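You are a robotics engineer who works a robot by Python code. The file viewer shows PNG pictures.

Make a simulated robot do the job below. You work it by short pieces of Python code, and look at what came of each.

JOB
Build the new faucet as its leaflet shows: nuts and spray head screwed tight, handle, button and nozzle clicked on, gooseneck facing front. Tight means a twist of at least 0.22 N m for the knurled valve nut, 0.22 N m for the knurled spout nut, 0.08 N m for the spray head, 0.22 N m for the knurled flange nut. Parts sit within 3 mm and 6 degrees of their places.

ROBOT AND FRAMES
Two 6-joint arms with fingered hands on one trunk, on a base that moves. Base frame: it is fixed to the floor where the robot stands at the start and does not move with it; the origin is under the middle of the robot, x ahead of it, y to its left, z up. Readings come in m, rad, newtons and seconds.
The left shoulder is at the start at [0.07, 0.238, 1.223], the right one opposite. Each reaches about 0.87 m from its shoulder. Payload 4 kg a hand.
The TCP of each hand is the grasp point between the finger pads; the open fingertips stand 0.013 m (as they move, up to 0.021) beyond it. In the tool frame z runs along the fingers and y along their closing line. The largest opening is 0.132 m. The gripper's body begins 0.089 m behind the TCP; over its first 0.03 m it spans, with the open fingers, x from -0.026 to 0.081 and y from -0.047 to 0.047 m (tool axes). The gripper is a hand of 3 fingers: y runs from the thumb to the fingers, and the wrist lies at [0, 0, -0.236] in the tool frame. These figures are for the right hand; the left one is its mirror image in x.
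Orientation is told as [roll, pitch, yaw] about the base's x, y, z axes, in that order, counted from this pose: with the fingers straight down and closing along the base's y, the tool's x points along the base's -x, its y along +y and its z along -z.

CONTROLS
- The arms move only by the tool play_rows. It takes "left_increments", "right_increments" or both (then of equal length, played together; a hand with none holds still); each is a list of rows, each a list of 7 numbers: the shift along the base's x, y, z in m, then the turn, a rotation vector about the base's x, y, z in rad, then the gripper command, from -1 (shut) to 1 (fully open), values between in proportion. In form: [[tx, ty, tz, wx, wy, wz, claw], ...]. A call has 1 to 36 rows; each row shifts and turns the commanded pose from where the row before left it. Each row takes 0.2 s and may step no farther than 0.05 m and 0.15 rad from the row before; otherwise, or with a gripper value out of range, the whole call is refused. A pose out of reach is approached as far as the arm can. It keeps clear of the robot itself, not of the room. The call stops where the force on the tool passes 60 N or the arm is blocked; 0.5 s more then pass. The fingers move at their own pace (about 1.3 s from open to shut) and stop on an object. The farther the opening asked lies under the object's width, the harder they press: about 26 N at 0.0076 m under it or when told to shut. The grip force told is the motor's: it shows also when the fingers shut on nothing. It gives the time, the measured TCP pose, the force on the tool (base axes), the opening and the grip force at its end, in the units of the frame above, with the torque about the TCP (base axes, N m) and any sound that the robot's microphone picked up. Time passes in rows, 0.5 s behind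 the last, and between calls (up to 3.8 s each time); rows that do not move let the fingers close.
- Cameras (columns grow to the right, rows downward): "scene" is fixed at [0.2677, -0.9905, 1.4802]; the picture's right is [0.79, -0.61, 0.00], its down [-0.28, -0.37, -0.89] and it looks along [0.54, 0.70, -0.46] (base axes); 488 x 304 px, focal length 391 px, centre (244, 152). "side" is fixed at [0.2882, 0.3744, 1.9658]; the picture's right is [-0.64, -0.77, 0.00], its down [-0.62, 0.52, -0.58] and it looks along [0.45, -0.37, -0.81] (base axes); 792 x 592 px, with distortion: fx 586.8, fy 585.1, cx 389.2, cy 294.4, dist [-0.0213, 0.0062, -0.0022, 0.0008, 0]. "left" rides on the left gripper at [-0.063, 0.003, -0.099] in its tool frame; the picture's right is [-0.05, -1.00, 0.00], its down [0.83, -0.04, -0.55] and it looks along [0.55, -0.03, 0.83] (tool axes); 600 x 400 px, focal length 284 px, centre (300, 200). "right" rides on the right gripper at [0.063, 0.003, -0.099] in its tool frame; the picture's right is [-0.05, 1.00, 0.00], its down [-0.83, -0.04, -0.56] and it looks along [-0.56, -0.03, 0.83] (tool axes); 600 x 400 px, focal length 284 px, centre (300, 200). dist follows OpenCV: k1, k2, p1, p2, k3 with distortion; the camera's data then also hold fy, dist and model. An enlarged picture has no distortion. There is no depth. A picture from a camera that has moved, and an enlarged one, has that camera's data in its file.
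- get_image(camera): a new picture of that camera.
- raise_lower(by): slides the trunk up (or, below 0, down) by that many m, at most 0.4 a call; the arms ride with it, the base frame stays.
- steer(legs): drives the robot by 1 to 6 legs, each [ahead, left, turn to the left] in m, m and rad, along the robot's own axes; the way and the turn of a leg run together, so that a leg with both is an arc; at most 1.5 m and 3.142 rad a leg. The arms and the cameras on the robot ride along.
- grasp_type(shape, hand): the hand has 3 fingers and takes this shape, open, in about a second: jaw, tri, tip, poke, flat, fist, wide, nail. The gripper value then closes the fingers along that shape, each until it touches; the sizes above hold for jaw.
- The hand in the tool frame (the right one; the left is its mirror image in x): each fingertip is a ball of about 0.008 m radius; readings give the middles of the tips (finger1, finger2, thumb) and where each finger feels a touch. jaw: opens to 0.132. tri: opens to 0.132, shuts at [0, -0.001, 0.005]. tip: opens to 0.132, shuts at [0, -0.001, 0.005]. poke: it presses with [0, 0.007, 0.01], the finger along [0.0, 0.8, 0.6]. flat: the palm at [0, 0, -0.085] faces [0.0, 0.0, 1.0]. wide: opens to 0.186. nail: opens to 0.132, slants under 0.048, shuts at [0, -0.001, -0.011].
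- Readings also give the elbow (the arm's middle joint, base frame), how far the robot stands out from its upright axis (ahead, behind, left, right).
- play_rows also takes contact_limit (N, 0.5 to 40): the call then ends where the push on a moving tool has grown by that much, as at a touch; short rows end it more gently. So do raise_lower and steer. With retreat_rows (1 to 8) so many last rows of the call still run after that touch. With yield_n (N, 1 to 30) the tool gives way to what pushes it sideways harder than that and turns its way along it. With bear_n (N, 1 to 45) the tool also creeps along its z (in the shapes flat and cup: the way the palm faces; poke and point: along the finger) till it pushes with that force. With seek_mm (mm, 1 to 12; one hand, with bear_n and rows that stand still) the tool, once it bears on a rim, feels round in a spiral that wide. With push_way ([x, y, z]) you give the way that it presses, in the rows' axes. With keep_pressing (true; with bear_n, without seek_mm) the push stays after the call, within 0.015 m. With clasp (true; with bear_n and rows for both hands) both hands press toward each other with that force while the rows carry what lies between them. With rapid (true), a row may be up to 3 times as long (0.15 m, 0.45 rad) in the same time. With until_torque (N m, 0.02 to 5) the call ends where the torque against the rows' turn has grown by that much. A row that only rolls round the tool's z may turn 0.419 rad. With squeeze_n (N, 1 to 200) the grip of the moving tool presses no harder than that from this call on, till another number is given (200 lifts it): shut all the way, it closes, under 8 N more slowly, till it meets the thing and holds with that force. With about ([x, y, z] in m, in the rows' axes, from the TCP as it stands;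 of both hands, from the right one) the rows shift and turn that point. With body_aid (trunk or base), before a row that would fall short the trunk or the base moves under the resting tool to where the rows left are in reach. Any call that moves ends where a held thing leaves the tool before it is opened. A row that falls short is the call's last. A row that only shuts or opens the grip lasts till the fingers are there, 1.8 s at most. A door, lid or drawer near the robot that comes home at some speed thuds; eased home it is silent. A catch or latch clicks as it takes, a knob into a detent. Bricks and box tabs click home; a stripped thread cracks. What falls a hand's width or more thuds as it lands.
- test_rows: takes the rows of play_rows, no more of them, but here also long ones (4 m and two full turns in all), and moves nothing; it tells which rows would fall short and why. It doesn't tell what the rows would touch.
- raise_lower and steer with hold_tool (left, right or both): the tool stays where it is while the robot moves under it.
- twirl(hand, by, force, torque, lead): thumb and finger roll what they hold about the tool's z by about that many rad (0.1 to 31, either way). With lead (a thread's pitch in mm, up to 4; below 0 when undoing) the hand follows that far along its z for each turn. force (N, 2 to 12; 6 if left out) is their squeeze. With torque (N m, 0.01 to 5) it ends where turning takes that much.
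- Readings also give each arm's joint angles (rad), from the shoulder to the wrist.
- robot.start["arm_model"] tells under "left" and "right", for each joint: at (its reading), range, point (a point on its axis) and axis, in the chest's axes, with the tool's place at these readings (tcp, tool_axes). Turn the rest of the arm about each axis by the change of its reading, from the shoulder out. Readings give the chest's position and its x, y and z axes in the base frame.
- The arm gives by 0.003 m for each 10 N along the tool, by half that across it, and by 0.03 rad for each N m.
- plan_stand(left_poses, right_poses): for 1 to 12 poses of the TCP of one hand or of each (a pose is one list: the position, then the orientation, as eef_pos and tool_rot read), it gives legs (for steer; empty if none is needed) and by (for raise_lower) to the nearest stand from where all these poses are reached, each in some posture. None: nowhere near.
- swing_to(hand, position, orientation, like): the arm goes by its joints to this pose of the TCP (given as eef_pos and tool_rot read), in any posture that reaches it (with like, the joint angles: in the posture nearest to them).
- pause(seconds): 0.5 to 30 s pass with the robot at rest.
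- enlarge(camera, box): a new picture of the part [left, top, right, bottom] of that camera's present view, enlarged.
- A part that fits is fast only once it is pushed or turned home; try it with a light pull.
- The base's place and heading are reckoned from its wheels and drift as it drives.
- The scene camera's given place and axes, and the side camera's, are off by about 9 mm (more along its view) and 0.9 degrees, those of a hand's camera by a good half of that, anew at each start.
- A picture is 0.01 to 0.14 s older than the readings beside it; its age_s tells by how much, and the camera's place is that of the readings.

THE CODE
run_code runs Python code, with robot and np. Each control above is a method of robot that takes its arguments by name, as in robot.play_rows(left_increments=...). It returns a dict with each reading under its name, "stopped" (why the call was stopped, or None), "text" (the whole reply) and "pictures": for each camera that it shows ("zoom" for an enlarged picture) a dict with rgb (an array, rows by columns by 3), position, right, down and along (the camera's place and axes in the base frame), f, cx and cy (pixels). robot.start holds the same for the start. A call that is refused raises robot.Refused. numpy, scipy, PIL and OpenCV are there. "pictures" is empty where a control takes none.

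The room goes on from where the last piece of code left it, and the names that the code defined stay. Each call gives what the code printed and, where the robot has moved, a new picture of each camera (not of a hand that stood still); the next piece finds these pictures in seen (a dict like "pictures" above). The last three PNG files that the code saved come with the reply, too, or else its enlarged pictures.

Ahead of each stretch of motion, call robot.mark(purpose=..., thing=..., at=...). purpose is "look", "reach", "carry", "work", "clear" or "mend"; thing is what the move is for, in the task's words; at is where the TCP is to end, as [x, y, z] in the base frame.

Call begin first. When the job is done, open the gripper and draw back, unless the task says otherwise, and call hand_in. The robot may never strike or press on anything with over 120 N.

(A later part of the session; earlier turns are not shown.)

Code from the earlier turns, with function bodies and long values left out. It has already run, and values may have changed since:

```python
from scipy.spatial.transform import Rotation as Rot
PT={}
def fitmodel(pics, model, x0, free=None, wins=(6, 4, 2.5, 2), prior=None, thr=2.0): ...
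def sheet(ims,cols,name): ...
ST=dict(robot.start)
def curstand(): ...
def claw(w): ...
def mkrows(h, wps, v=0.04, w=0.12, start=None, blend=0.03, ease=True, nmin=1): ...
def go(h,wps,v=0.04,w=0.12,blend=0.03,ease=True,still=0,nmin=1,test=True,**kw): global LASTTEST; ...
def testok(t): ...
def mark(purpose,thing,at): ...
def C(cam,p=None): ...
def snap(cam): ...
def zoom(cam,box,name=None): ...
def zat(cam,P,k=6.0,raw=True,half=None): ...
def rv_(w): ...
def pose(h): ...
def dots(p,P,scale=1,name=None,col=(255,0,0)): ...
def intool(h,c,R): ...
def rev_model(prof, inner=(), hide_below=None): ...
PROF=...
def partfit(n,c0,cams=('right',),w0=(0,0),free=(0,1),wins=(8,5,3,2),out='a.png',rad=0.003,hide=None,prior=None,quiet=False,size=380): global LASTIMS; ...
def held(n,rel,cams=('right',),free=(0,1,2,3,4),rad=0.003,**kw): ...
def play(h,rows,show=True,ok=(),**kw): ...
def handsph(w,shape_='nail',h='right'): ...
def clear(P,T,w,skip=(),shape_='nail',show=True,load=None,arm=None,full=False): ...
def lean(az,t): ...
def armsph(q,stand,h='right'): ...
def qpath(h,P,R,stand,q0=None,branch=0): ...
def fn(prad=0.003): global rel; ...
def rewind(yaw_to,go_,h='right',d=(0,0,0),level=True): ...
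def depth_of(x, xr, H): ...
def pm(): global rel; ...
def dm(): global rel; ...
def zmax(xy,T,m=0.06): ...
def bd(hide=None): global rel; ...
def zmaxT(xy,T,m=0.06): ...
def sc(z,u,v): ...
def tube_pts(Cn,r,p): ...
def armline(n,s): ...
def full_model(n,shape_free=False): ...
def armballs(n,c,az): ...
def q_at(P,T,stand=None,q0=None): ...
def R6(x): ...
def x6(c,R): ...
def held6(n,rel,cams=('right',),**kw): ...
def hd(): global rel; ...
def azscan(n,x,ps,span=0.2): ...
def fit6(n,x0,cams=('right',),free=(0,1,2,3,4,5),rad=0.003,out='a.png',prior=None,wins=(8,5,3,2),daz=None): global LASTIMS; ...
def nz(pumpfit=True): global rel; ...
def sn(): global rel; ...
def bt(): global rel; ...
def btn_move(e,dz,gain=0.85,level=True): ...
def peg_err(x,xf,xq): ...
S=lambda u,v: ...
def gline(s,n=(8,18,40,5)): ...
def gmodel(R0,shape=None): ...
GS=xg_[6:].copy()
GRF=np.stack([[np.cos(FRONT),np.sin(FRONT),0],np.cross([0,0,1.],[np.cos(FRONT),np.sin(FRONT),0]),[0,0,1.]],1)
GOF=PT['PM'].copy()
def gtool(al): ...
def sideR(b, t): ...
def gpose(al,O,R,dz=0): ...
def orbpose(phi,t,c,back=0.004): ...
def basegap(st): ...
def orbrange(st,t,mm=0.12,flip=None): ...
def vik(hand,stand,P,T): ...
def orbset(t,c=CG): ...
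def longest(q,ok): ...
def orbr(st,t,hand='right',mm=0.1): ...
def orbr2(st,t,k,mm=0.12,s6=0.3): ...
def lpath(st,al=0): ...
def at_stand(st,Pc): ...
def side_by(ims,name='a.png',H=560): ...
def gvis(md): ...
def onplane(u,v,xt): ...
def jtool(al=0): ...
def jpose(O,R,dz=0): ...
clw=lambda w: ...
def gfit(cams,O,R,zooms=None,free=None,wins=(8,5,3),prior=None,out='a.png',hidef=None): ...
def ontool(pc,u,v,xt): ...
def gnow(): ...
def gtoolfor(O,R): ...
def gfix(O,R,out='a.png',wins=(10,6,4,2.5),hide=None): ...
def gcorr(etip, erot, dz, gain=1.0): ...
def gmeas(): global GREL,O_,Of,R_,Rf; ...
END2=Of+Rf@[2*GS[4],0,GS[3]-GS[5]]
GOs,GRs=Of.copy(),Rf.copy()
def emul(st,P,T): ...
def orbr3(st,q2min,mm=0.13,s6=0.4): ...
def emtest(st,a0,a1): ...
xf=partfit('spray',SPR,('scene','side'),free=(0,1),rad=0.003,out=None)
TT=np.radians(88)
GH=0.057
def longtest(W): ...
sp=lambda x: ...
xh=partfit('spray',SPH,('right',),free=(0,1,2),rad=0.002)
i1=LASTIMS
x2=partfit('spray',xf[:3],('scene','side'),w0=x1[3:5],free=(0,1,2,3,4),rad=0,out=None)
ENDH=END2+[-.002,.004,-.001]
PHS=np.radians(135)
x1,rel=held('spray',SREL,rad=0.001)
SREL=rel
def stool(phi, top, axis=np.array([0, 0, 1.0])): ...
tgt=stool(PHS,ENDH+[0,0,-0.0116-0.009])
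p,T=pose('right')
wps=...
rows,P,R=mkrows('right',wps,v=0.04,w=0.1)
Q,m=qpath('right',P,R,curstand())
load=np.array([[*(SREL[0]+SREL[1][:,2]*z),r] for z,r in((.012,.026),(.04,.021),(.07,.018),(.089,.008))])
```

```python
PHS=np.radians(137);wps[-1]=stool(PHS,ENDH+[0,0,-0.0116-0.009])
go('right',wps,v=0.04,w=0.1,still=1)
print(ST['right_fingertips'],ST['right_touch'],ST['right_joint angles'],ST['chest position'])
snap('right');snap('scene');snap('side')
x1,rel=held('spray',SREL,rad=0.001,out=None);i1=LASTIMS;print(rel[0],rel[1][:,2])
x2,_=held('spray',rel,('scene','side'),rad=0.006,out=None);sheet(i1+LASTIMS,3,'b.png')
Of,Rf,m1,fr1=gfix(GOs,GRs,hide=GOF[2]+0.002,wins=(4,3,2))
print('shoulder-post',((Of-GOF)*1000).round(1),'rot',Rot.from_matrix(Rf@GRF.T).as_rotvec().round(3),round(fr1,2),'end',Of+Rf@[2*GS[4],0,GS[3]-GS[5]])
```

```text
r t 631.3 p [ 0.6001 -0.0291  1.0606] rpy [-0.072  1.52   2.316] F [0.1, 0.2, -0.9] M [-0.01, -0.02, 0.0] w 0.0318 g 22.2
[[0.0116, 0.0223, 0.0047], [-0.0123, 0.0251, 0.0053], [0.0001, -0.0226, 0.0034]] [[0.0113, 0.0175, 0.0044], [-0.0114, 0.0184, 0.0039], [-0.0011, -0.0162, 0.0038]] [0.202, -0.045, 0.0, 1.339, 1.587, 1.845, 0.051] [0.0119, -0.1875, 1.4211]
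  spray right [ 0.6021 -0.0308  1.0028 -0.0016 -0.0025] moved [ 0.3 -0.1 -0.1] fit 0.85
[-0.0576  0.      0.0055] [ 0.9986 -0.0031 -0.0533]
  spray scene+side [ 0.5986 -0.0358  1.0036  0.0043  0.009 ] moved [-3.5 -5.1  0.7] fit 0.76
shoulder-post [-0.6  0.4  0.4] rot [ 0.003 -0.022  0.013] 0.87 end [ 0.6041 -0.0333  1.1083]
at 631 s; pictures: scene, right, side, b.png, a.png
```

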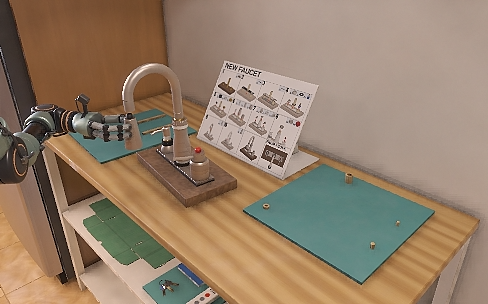

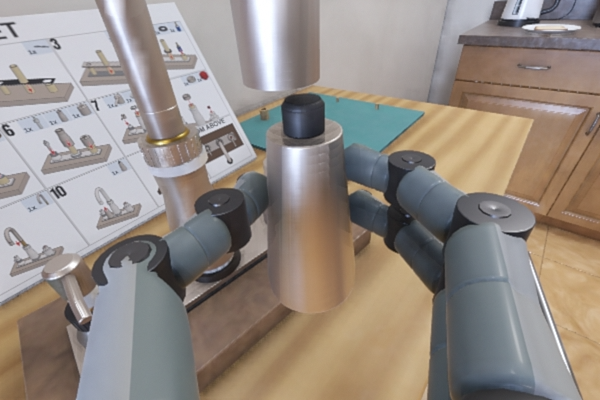

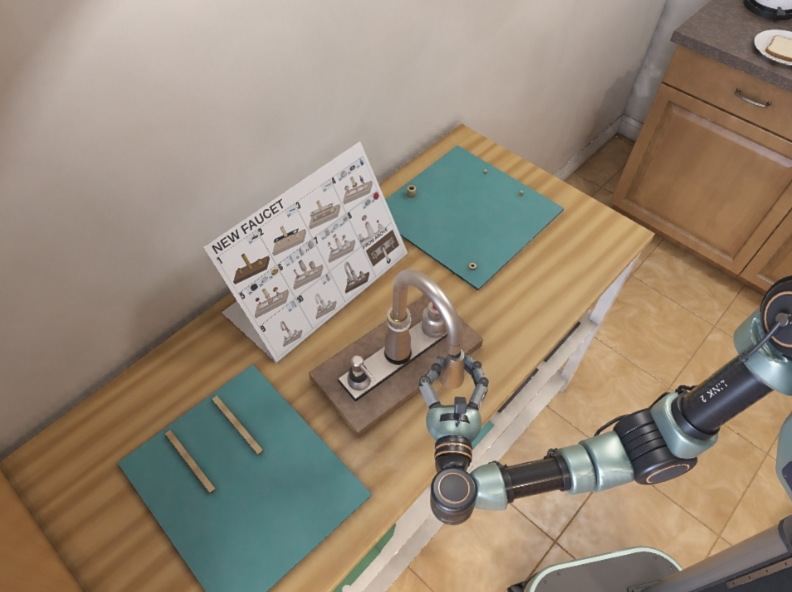

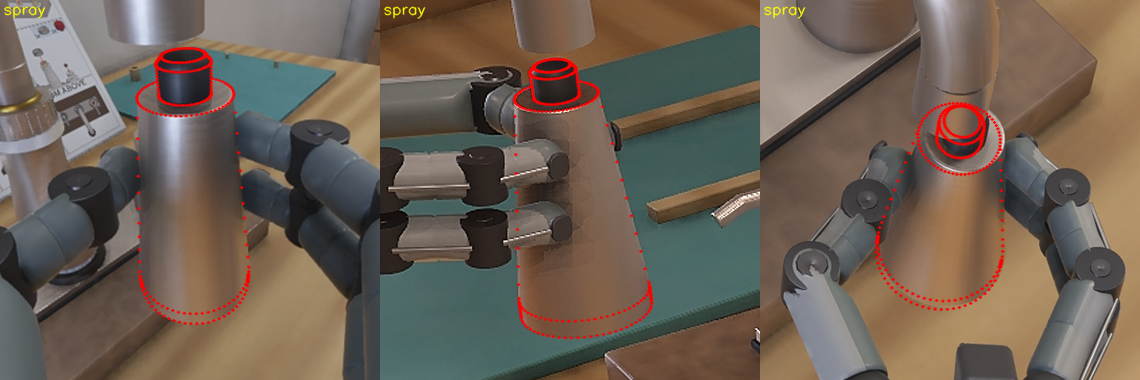

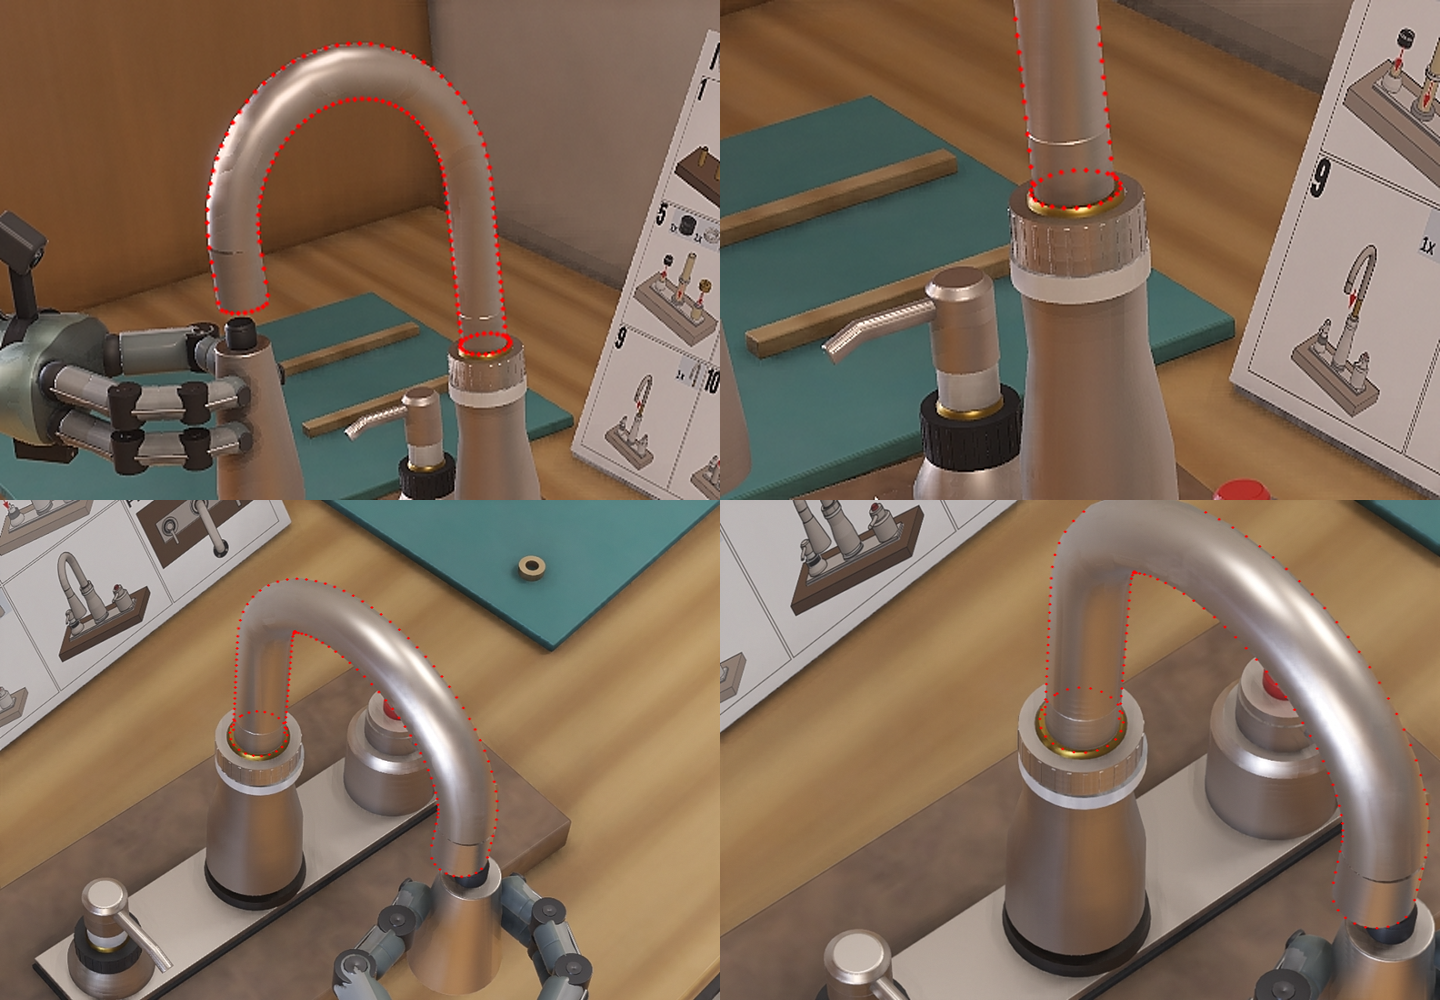

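```python
def tube_end(c0,w0,free=(0,1,2),box=None,cams=None):
    ps=[C(zoom('right',box))] if cams is None else [C(zat(c,np.array(c0)+[0,0,.005],half=.03)) for c in cams]
    m0=rev_model([(0.013,0),(0.013,0.026)]);m0.skip=(1,);md=gvis(m0)
    x,m,fr=fitmodel(ps,md,[*c0,*w0],free=list(free),wins=(12,8,5,3) if cams is None else (6,4,2.5))
    return x,fr,[dots(p_,md(x,p_)[0]) for p_ in ps]
def axis_of(x): return rv_(np.array([x[3],x[4],0.]))[:,2]
wg=Rot.from_matrix(Rf@GRF.T).as_rotvec()[:2]
Ef=Of+Rf@[2*GS[4],0,GS[3]-GS[5]]
dW=x1[:3]+axis_of(x1)*.09-(x2[:3]+axis_of(x2)*.09);print('hand-W2',dW*1000)
xe,fr,ims=tube_end(Ef+dW,wg,box=[190,0,400,140]);print(xe,fr)
xe2,fr,ims2=tube_end(Ef,wg,cams=('scene','side'));print(xe2,fr)
print('stub-end hand',((x1[:3]+axis_of(x1)*.0969-xe[:3])*1000).round(1),'fixed',((x2[:3]+axis_of(x2)*.0969-xe2[:3])*1000).round(1))
side_by(ims+ims2,'a.png',430)
```

```text
hand-W2 [ 2.4423  5.6208 -0.7368]
[ 0.6067 -0.0258  1.1068  0.0032 -0.0225] 1.0
[ 0.6038 -0.0334  1.1084  0.0032 -0.0225] 0.7641509433962265
stub-end hand [-4.8 -4.8 -7.1] fixed [-4.3 -2.9 -7.9]
at 631 s; pictures: a.png
```

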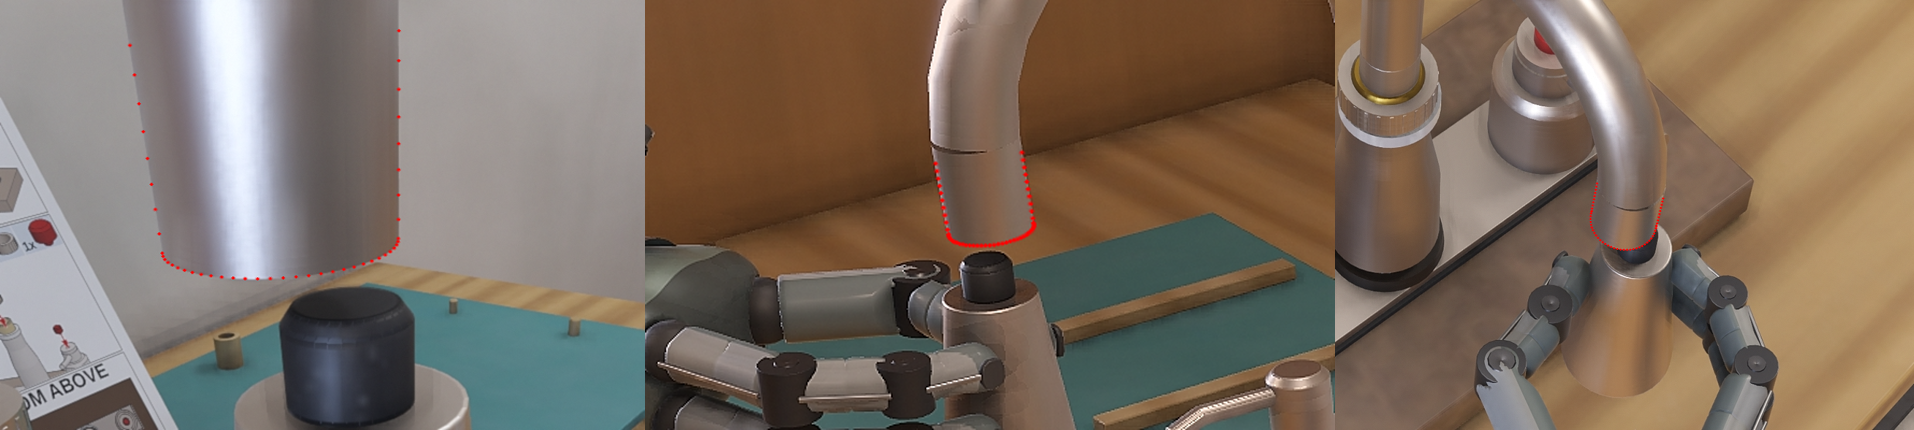

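```python
SREL=rel
p,T=pose('right')
go('right',[(p+[0.0049*.85,0.0047*.85,0.004],T)],v=0.003,nmin=3,still=1)
def smeas(fixed=True,out='a.png',box=[200,10,400,143]):
    global SREL,x1,xe,Of,Rf,x2,wg
    snap('right');snap('scene');snap('side')
    Of,Rf,m1,fr1=gfix(Of,Rf,hide=GOF[2]+0.002,wins=(8,5,3,2),out=None);rg_=Rot.from_matrix(Rf@GRF.T).as_rotvec();wg=rg_[:2]
    Ef=Of+Rf@[2*GS[4],0,GS[3]-GS[5]]
    print('goose: shoulder',((Of-GOF)*1000).round(1),'rot',rg_.round(3),'end',Ef.round(4),'fit %.2f'%fr1)
    p,T=pose('right');c=p+T@SREL[0];ax=T@SREL[1][:,2];w=np.cross([0,0,1.],ax)
    ps=[C(zoom('right',b)) for b in([210,80,400,207],[200,190,410,330])]
    md=gvis(rev_model(PROF['spray'][:3]));x1,m,fr=fitmodel(ps,md,[*c,*w[:2]],wins=(8,5,3))
    rel=intool('right',x1[:3],rv_(np.array([*x1[3:5],0.])));print('spray in tool',rel[0].round(4),rel[1][:,2].round(3),'axis',axis_of(x1).round(3),'fit %.2f'%fr);SREL=rel
    xe,fr,ims=tube_end(Ef+DW,wg,box=box)
    e=x1[:3]+axis_of(x1)*.0853-xe[:3];print('shoulder-end (hand)',(e*1000).round(2),'fit %.2f'%fr,'| end hand-W2',((xe[:3]-Ef)*1000).round(1))
    zs=C(zat('scene',Ef+[0,0,-.008],half=.028))
    if out: side_by(ims+[dots(ps[0],md(x1,ps[0])[0]),zs['rgb']],out,420)
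    return e
DW=np.array([0.0027,0.0075,-0.0014])
e=smeas()
```

```text
r t 632.6 p [ 0.6023 -0.0238  1.0648] rpy [-0.111  1.519  2.276] F [0.6, -0.6, -1.3] M [0.03, 0.0, 0.01] w 0.0318 g 22.3
goose: shoulder [-0.6  0.3  0.4] rot [ 0.003 -0.023  0.014] end [ 0.6041 -0.0333  1.1083] fit 0.86
spray in tool [-0.0582  0.0002  0.0056] [ 0.999 -0.005 -0.042] axis [ 0.007 -0.008  1.   ] fit 0.75
shoulder-end (hand) [  0.64  -1.94 -16.28] fit 0.98 | end hand-W2 [ 0.2  9.1 -0.3]
at 633 s; pictures: scene, right, side, a.png
```

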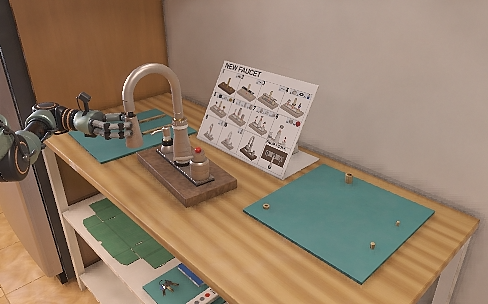

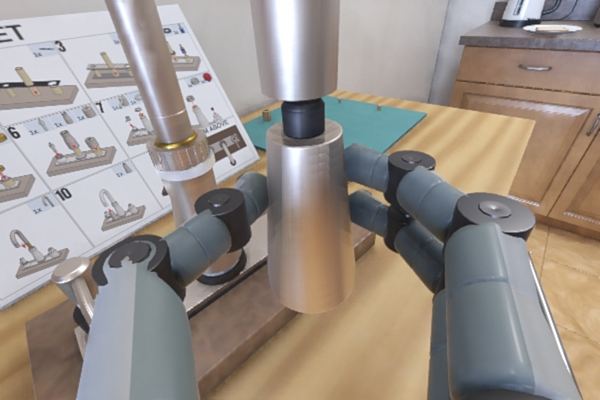

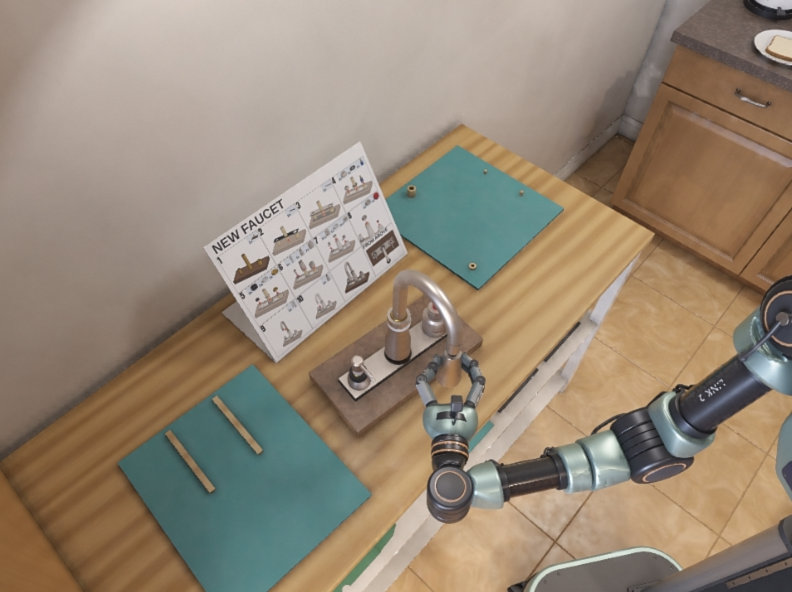

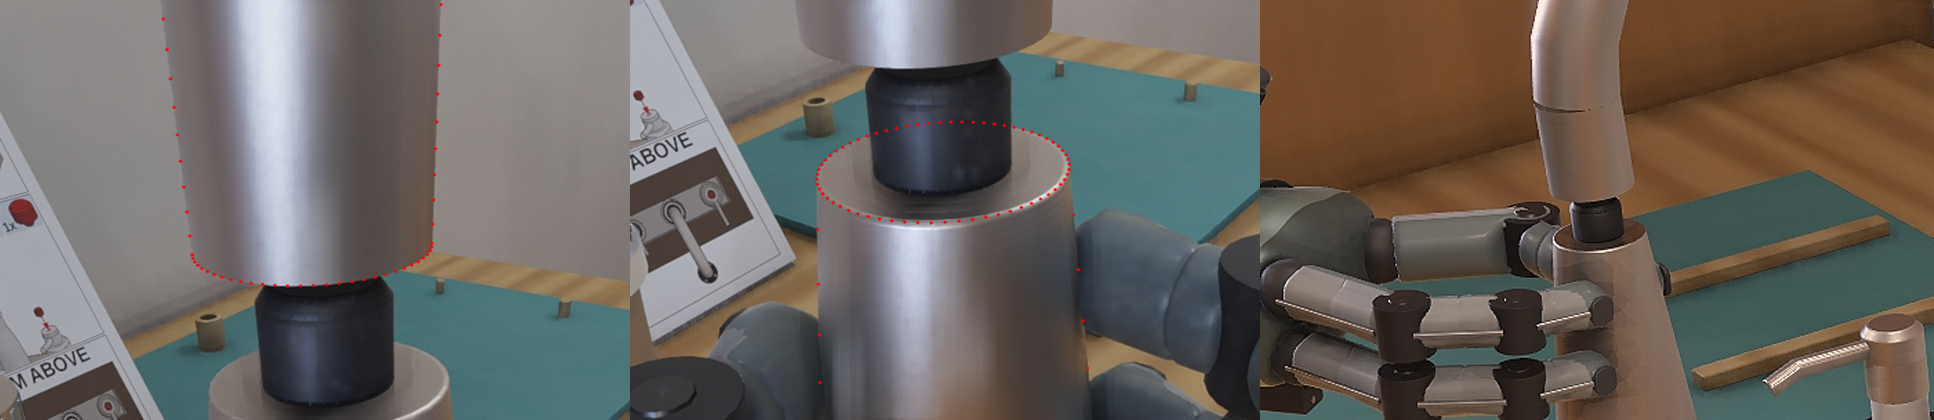

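```python
mark('carry','spray head',pose('right')[0]+[0,0,0.013])
pS=pose('right')[0]
rows=[[0.0002,0.0009,0.0015,0,0,0,-1.0]]+[[0,0,0.002,0,0,0,-1.0]]*5+[[0,0,0.001,0,0,0,-1.0]]+[[0,0,0,0,0,0,-1.0]]*3
r=play('right',rows,contact_limit=3.5);print(pose('right')[0]-pS,ST['right_touch'],r.get('right_mean force'))
e=smeas(box=[200,20,400,153])
```

```text
r t 634.6 p [ 0.6047 -0.023   1.0752] rpy [-0.142  1.521  2.243] F [1.5, 0.0, -1.4] M [0.02, -0.08, 0.01] w 0.0317 g 21.8
   STOP: stopped in row 7 (right hand): the force on the tool changed by as much as was asked 
[0.0023 0.0008 0.0104] [[0.0114, 0.0164, 0.0037], [-0.0123, 0.0184, 0.0034], [-0.0011, -0.0178, 0.0039]] None
goose: shoulder [-0.6  0.4  0.4] rot [ 0.001 -0.022  0.008] end [ 0.6041 -0.0324  1.1084] fit 0.84
spray in tool [-0.0579 -0.0007  0.0069] [ 0.998  0.004 -0.063] axis [-0.017  0.001  1.   ] fit 0.69
shoulder-end (hand) [ 1.14 -1.04 -4.27] fit 1.00 | end hand-W2 [ 1.6  8.5 -1.7]
at 635 s; pictures: scene, right, side, a.png
```

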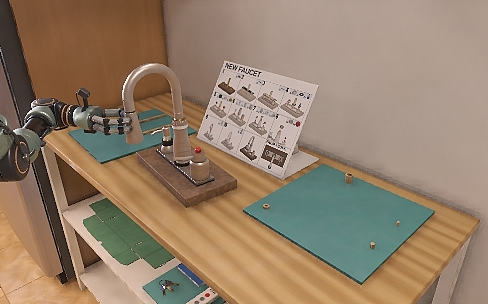

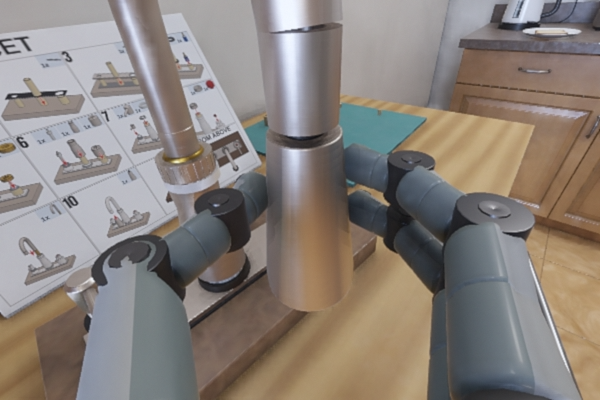

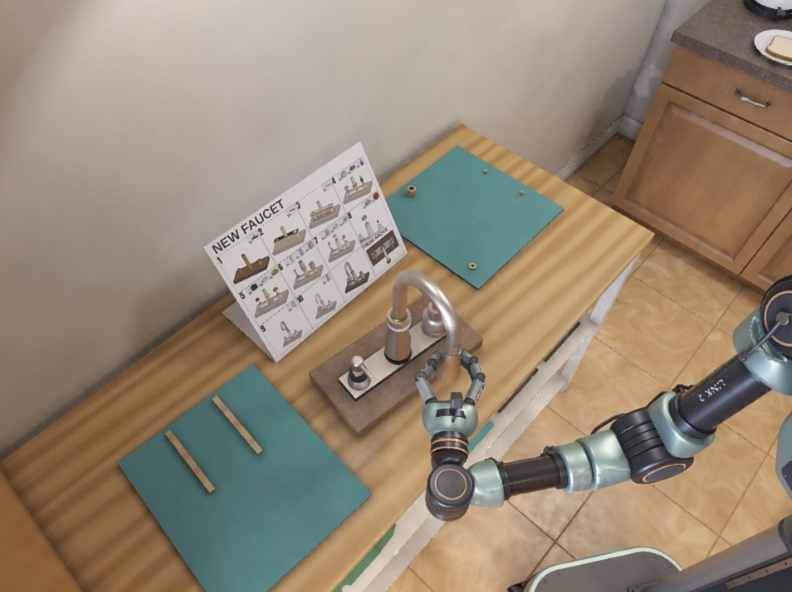

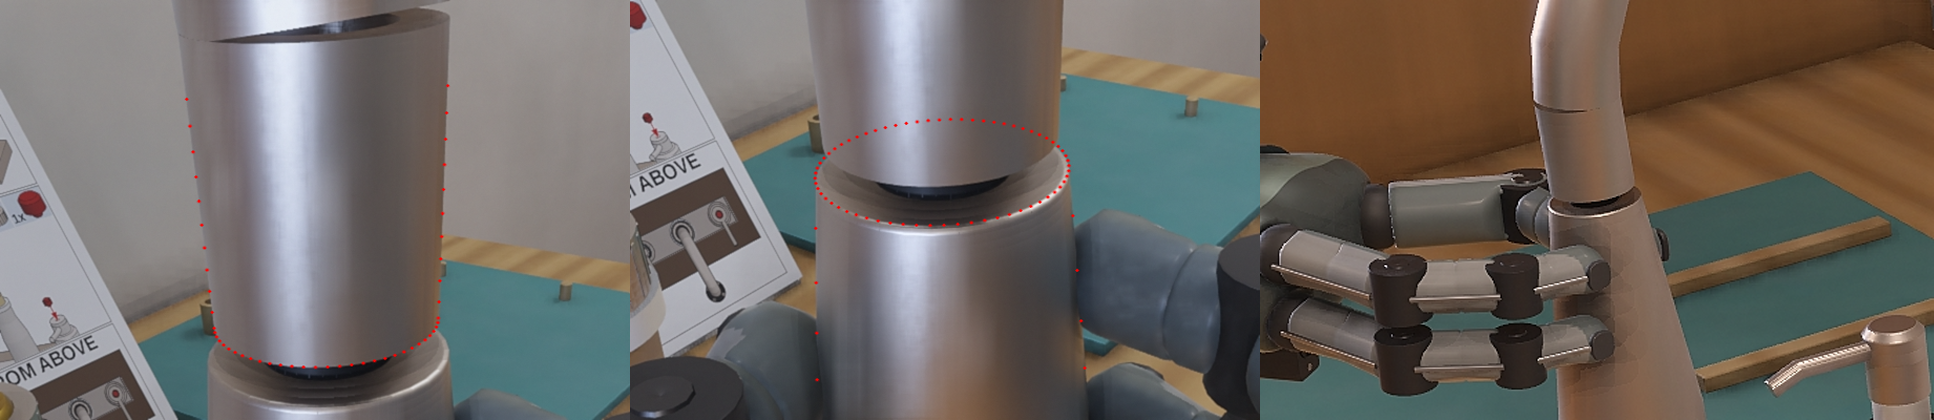

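```python
def phinow():
    z=pose('right')[1][:,2];return (np.arctan2(-z[1],-z[0]))%(2*np.pi)
def orbit_rows(dphi,c,ax,g,step=0.14,shift=None,ease=True,start=None):
    p,T=pose('right') if start is None else start;ax=np.array(ax,float)/np.linalg.norm(ax)
    n=int(np.ceil(abs(dphi)/step+(0.8 if ease else 0)));w=np.ones(n)
    if ease and n>2: w[0]=.6;w[-1]=.6
    a=np.concatenate([[0],np.cumsum(w)])/w.sum()
    P=np.array([c+rv_(ax*dphi*s)@(p-c)+(0 if shift is None else shift(s)) for s in a])
    return [[*map(float,P[i+1]-P[i]),*map(float,ax*dphi*(a[i+1]-a[i])),float(g)] for i in range(n)]
def report(r=None):
    p,T=pose('right');F=np.array(ST['right_wrist_force']);M=np.array(ST['right_moment'])
    print('   phi %.1f'%np.degrees(phinow()),'axis pt',(p+T@AXT).round(4),'meanF',(r or {}).get('right_mean force'),'q',np.round(ST['right_joint angles'],2).tolist(),'chest z',ST['chest position'][2],'touch',ST['right_touch'])
AXT=np.array([0,-0.0004,0.0038])
p,T=pose('right');c=p+T@AXT;ax=np.array([-0.017,-0.001,1.0])
rows=orbit_rows(np.radians(80),c,ax,-1.0,shift=lambda s:np.array([-0.0002,0,0.0013])*min(1,s*4)+np.array([0,0,0.00033])*s)+[[0,0,0,0,0,0,-1.0]]*2
full=orbit_rows(np.radians(165),c,ax,-1.0);print(robot.test_rows(right_increments=full)['text'][:100])
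mark('work','spray head',p+[0,0,0.004])
TURN=[0.0];ph0=phinow()
r=play('right',rows,until_torque=0.15,ok=('torque',));TURN[0]+=phinow()-ph0;report(r)
e=smeas(box=[200,20,400,153])
```

```text
every row is in reach
right fingertips at the last pose, as now bent (base frame): [[0.625, -0.013, 
r t 637.2 p [ 0.6035 -0.0273  1.0757] rpy [ 0.235  1.524 -2.261] F [2.9, -1.7, 0.8] M [0.0, -0.03, -0.03] w 0.0315 g 21.9
   phi 217.0 axis pt [ 0.6063 -0.0247  1.0755] meanF [1.03, -0.29, 1.07] q [-0.72, 0.6, 0.0, 2.07, 1.78, 0.75, 0.36] chest z 1.4213 touch [[0.0112, 0.0161, 0.0045], [-0.012, 0.019, 0.0038], [-0.0008, -0.0176, 0.0034]]
goose: shoulder [-0.6  0.4  0.3] rot [ 0.004 -0.022  0.007] end [ 0.604  -0.0324  1.1083] fit 0.84
spray in tool [-0.0583 -0.0001  0.0075] [ 0.998 -0.003 -0.067] axis [-0.025 -0.002  1.   ] fit 0.78
shoulder-end (hand) [ 1.42  0.96 -4.2 ] fit 0.96 | end hand-W2 [ 0.1  6.5 -1.7]
at 637 s; pictures: scene, right, side, a.png
```

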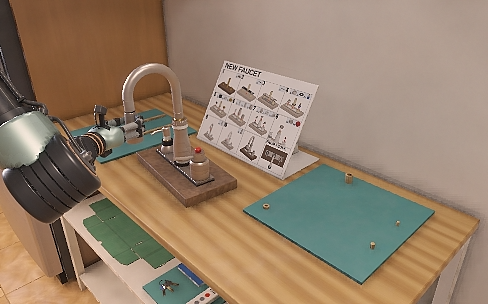

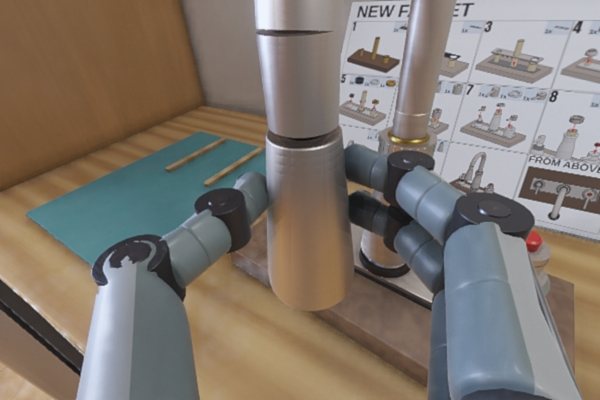

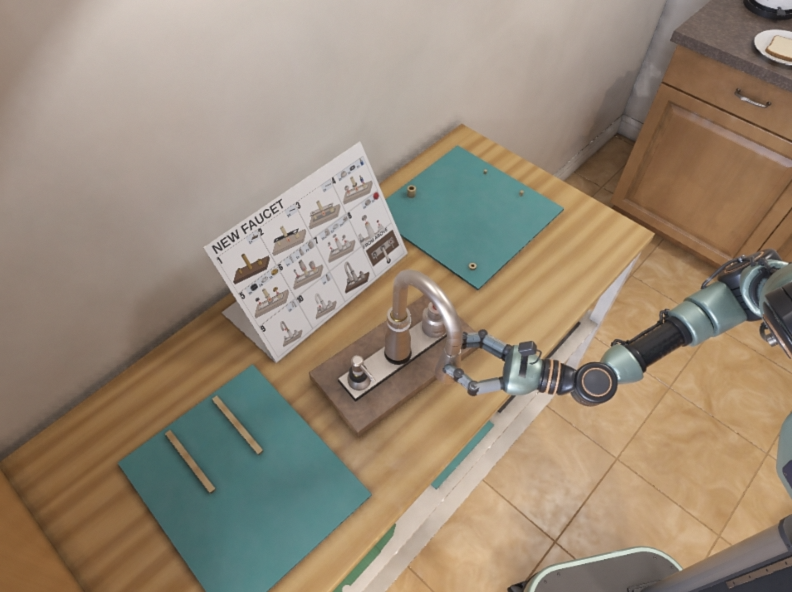

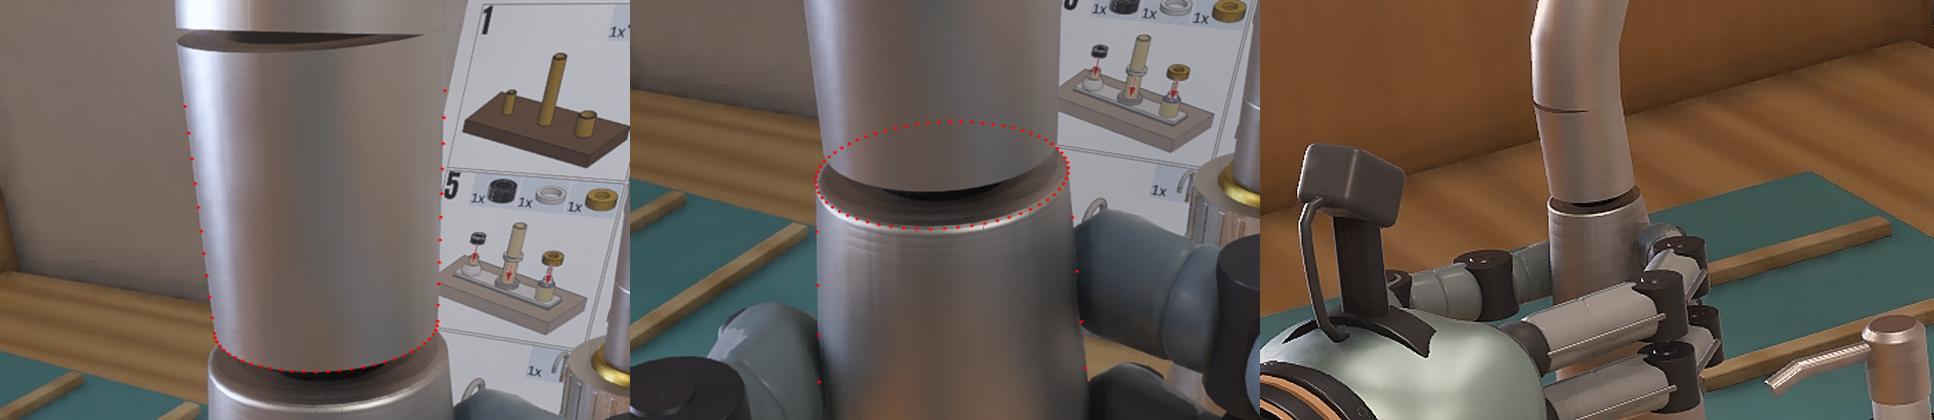

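```python
p,T=pose('right');c=p+T@AXT;ax=np.array([-0.022,-0.003,1.0])
dph=np.radians(303)-phinow()
rows=orbit_rows(dph,c,ax,-1.0,shift=lambda s:np.array([-0.0004,0,0.0005])*min(1,s*4)+np.array([0,0,0.00035])*s)+[[0,0,0,0,0,0,-1.0]]*2
pe=c+rv_(ax*dph)@(p-c);Te=rv_(ax*dph)@T
for w_ in(0.034,0.052):
    hs=handsph(w_,'jaw');X=pe+hs[:,:3]@Te.T-[0.001,0.007,0];print(w_,'body clearance',(np.hypot(*(X[:,:2]-PT['PM'][:2]).T)-hs[:,3]-0.024).min())
ph0=phinow()
r=play('right',rows,until_torque=0.15,ok=('torque',));TURN[0]+=phinow()-ph0;report(r)
e=smeas(box=[200,20,400,153])
```

```text
0.034 body clearance 0.04141231023289355
0.052 body clearance 0.03488499755345676
r t 640.2 p [ 0.6101 -0.028   1.0761] rpy [ 0.233  1.494 -0.763] F [2.0, 0.6, 0.8] M [0.07, -0.07, -0.03] w 0.0315 g 22.6
   phi 302.9 axis pt [ 0.6077 -0.025   1.0758] meanF [0.36, -0.08, 0.19] q [-0.16, 0.98, 0.0, 1.03, -0.51, 1.52, 2.7] chest z 1.4212 touch [[0.0116, 0.0158, 0.0038], [-0.0121, 0.0194, 0.0037], [-0.0009, -0.0168, 0.0041]]
goose: shoulder [-0.6  0.4  0.2] rot [ 0.001 -0.021 -0.001] end [ 0.6041 -0.031   1.1083] fit 0.84
spray in tool [-0.0587  0.0001  0.0074] [ 0.998 -0.005 -0.063] axis [-0.025 -0.002  1.   ] fit 0.83
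shoulder-end (hand) [-0.66  1.23 -3.76] fit 0.96 | end hand-W2 [ 3.9  4.7 -2.3]
at 640 s; pictures: scene, right, side, a.png
```

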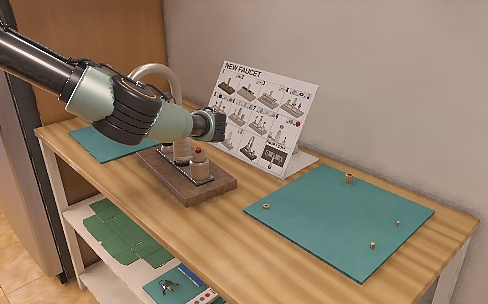

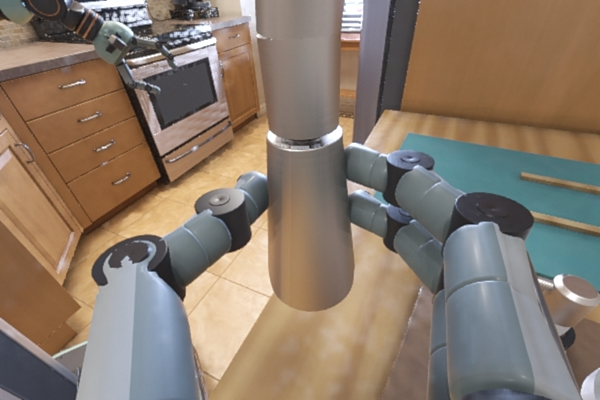

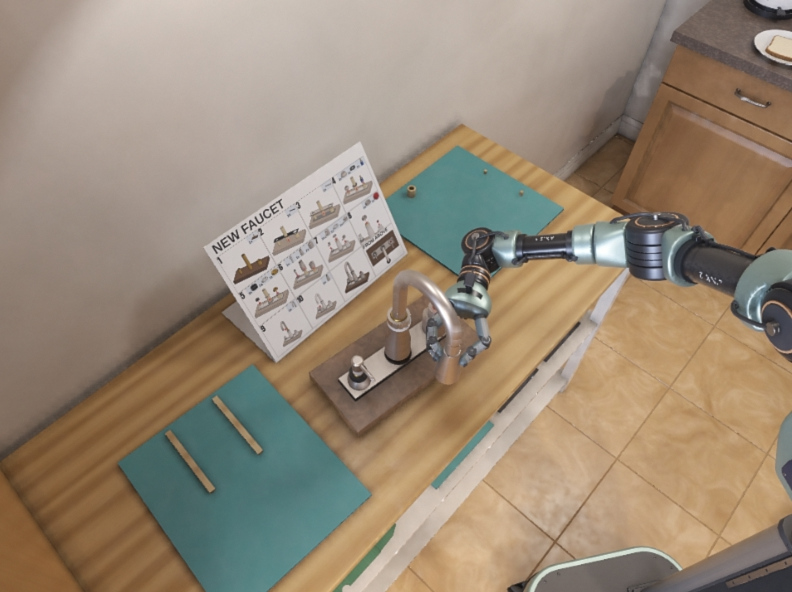

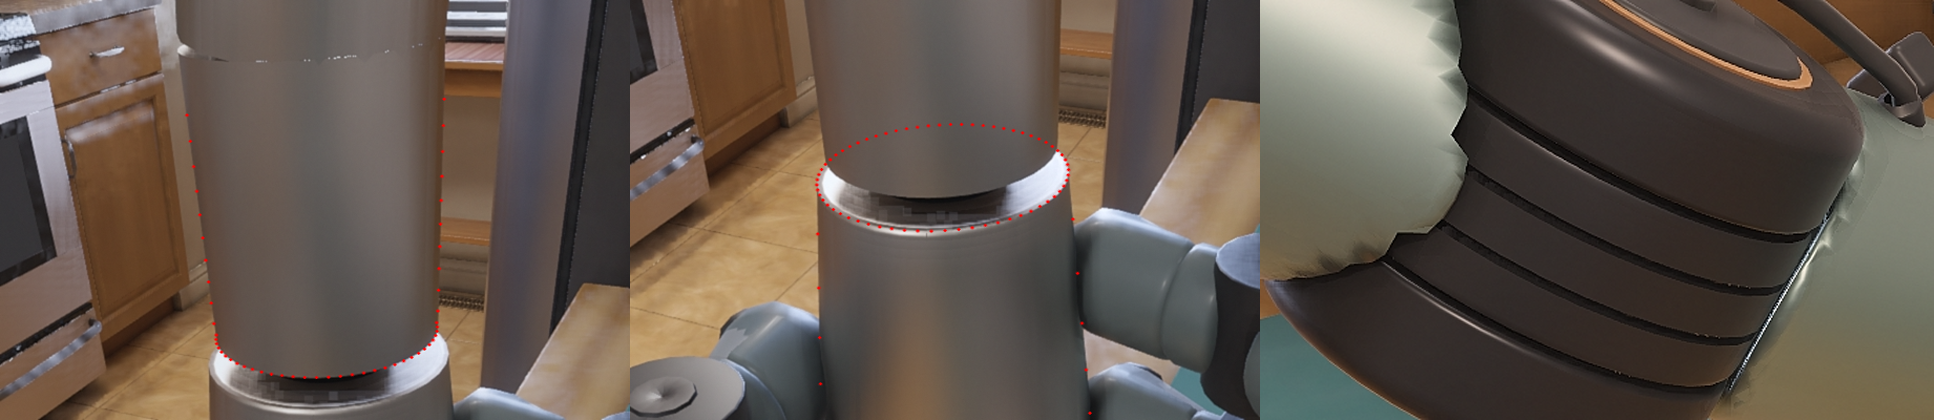

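```python
def gappx():
    # distance from the tube's lower edge to the spray head's front rim, in mm, from the hand camera
    z=zoom('right',[255,105,355,172]);return z
gA=gappx()
r=play('right',[[0,0,-0.0007,0,0,0,-1.0]]*2+[[0,0,0,0,0,0,-1.0]]*3,contact_limit=4);report(r)
e=smeas(box=[200,20,400,153],out=None);gB=gappx();side_by([gA['rgb'],gB['rgb']],'a.png',500)
```

```text
r t 641.4 p [ 0.6101 -0.0279  1.0759] rpy [ 0.254  1.495 -0.743] F [2.1, 0.4, 2.8] M [0.05, -0.05, -0.01] w 0.0315 g 22.1
   phi 302.9 axis pt [ 0.6077 -0.0249  1.0756] meanF [0.96, 0.03, 2.72] q [-0.15, 0.97, 0.0, 1.03, -0.51, 1.53, 2.7] chest z 1.4212 touch [[0.0101, 0.0168, 0.0044], [-0.0114, 0.0194, 0.0039], [-0.0008, -0.017, 0.0038]]
goose: shoulder [-0.6  0.4  0.4] rot [ 0.001 -0.023 -0.001] end [ 0.604  -0.031   1.1082] fit 0.84
spray in tool [-0.0586  0.      0.0073] [ 0.998 -0.003 -0.062] axis [-0.025 -0.002  1.   ] fit 0.81
shoulder-end (hand) [-0.7   1.25 -3.79] fit 0.98 | end hand-W2 [ 4.   4.8 -2.2]
at 641 s; pictures: scene, side, a.png
```

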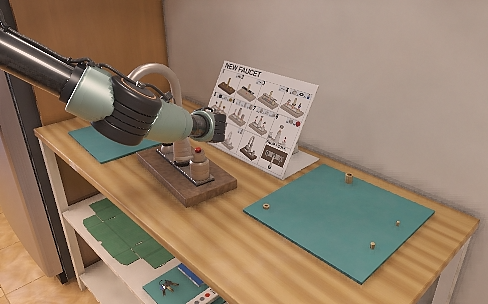

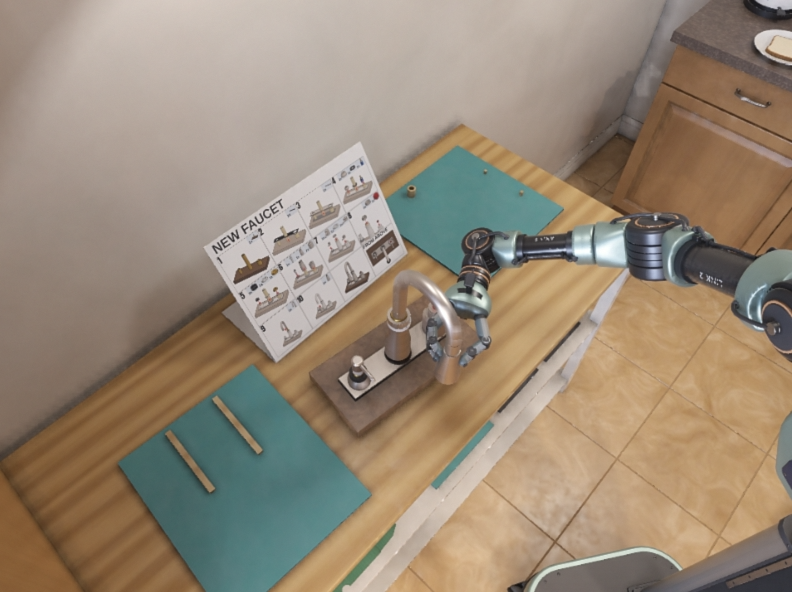

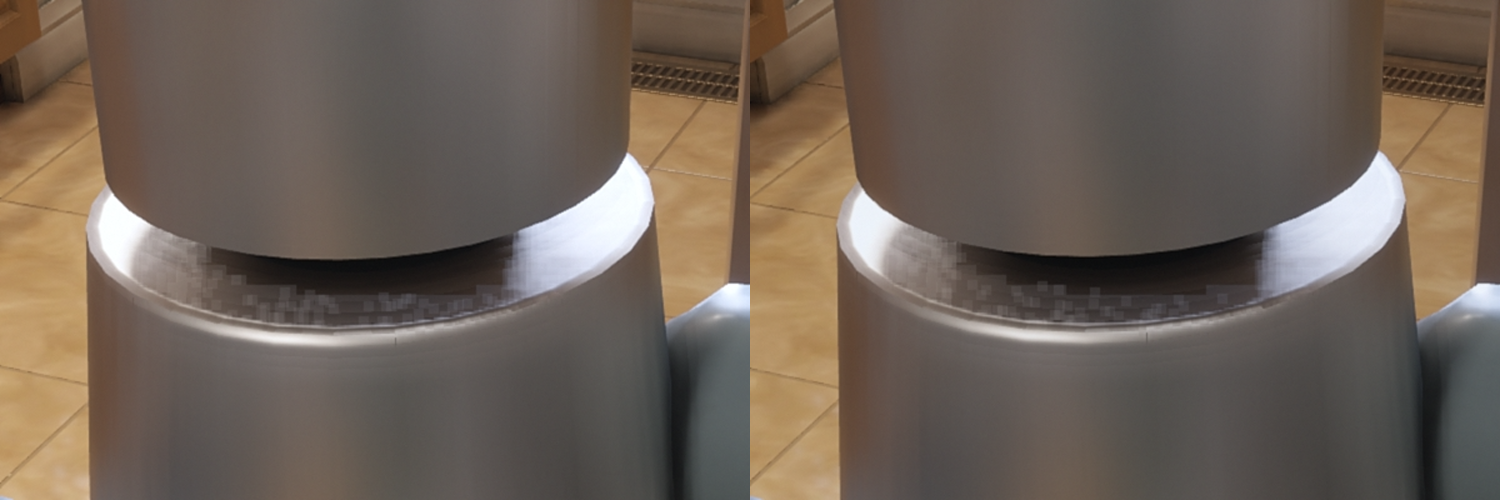

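```python
AXG=np.array([-0.022,-0.002,1.0]);AXG/=np.linalg.norm(AXG)
OPEN=0.056
def rew(target_c,to=137,step=0.2):
    p,T=pose('right');c=p+T@AXT;d=np.array(target_c)-c
    rows=[[0,0,0,0,0,0,claw(OPEN)]]+orbit_rows(np.radians(to)-phinow(),c,AXG,claw(OPEN),step=step,shift=lambda s:d*s)
    t=robot.test_rows(right_increments=rows);assert testok(t),t['text']
    r=play('right',rows,rapid=True);report(r);return r
rew([0.607,-0.0238,1.0778])
e=smeas(box=[200,20,400,153])
p,T=pose('right');print('axis at grip in tool',(x1[:3]+axis_of(x1)*0.058-p)@T)
```

```text
r t 646.2 p [ 0.6024 -0.0207  1.0774] rpy [-0.212  1.525  2.18 ] F [-0.2, -0.1, -0.6] M [-0.01, 0.0, 0.01] w 0.056 g 0.0
   phi 137.1 axis pt [ 0.6055 -0.023   1.0772] meanF None q [0.22, -0.05, 0.0, 1.37, 1.56, 1.84, 0.01] chest z 1.4198 touch None
goose: shoulder [-0.6  0.4  0.4] rot [ 0.001 -0.022 -0.002] end [ 0.6041 -0.0309  1.1083] fit 0.85
spray in tool [-0.0589 -0.0013  0.0095] [ 0.998  0.002 -0.067] axis [-0.024  0.006  1.   ] fit 0.82
shoulder-end (hand) [ 1.06 -1.01 -3.6 ] fit 0.98 | end hand-W2 [ 1.4  8.5 -1.4]
axis at grip in tool [-0.0011 -0.0012  0.0056]
at 646 s; pictures: scene, right, side, a.png
```

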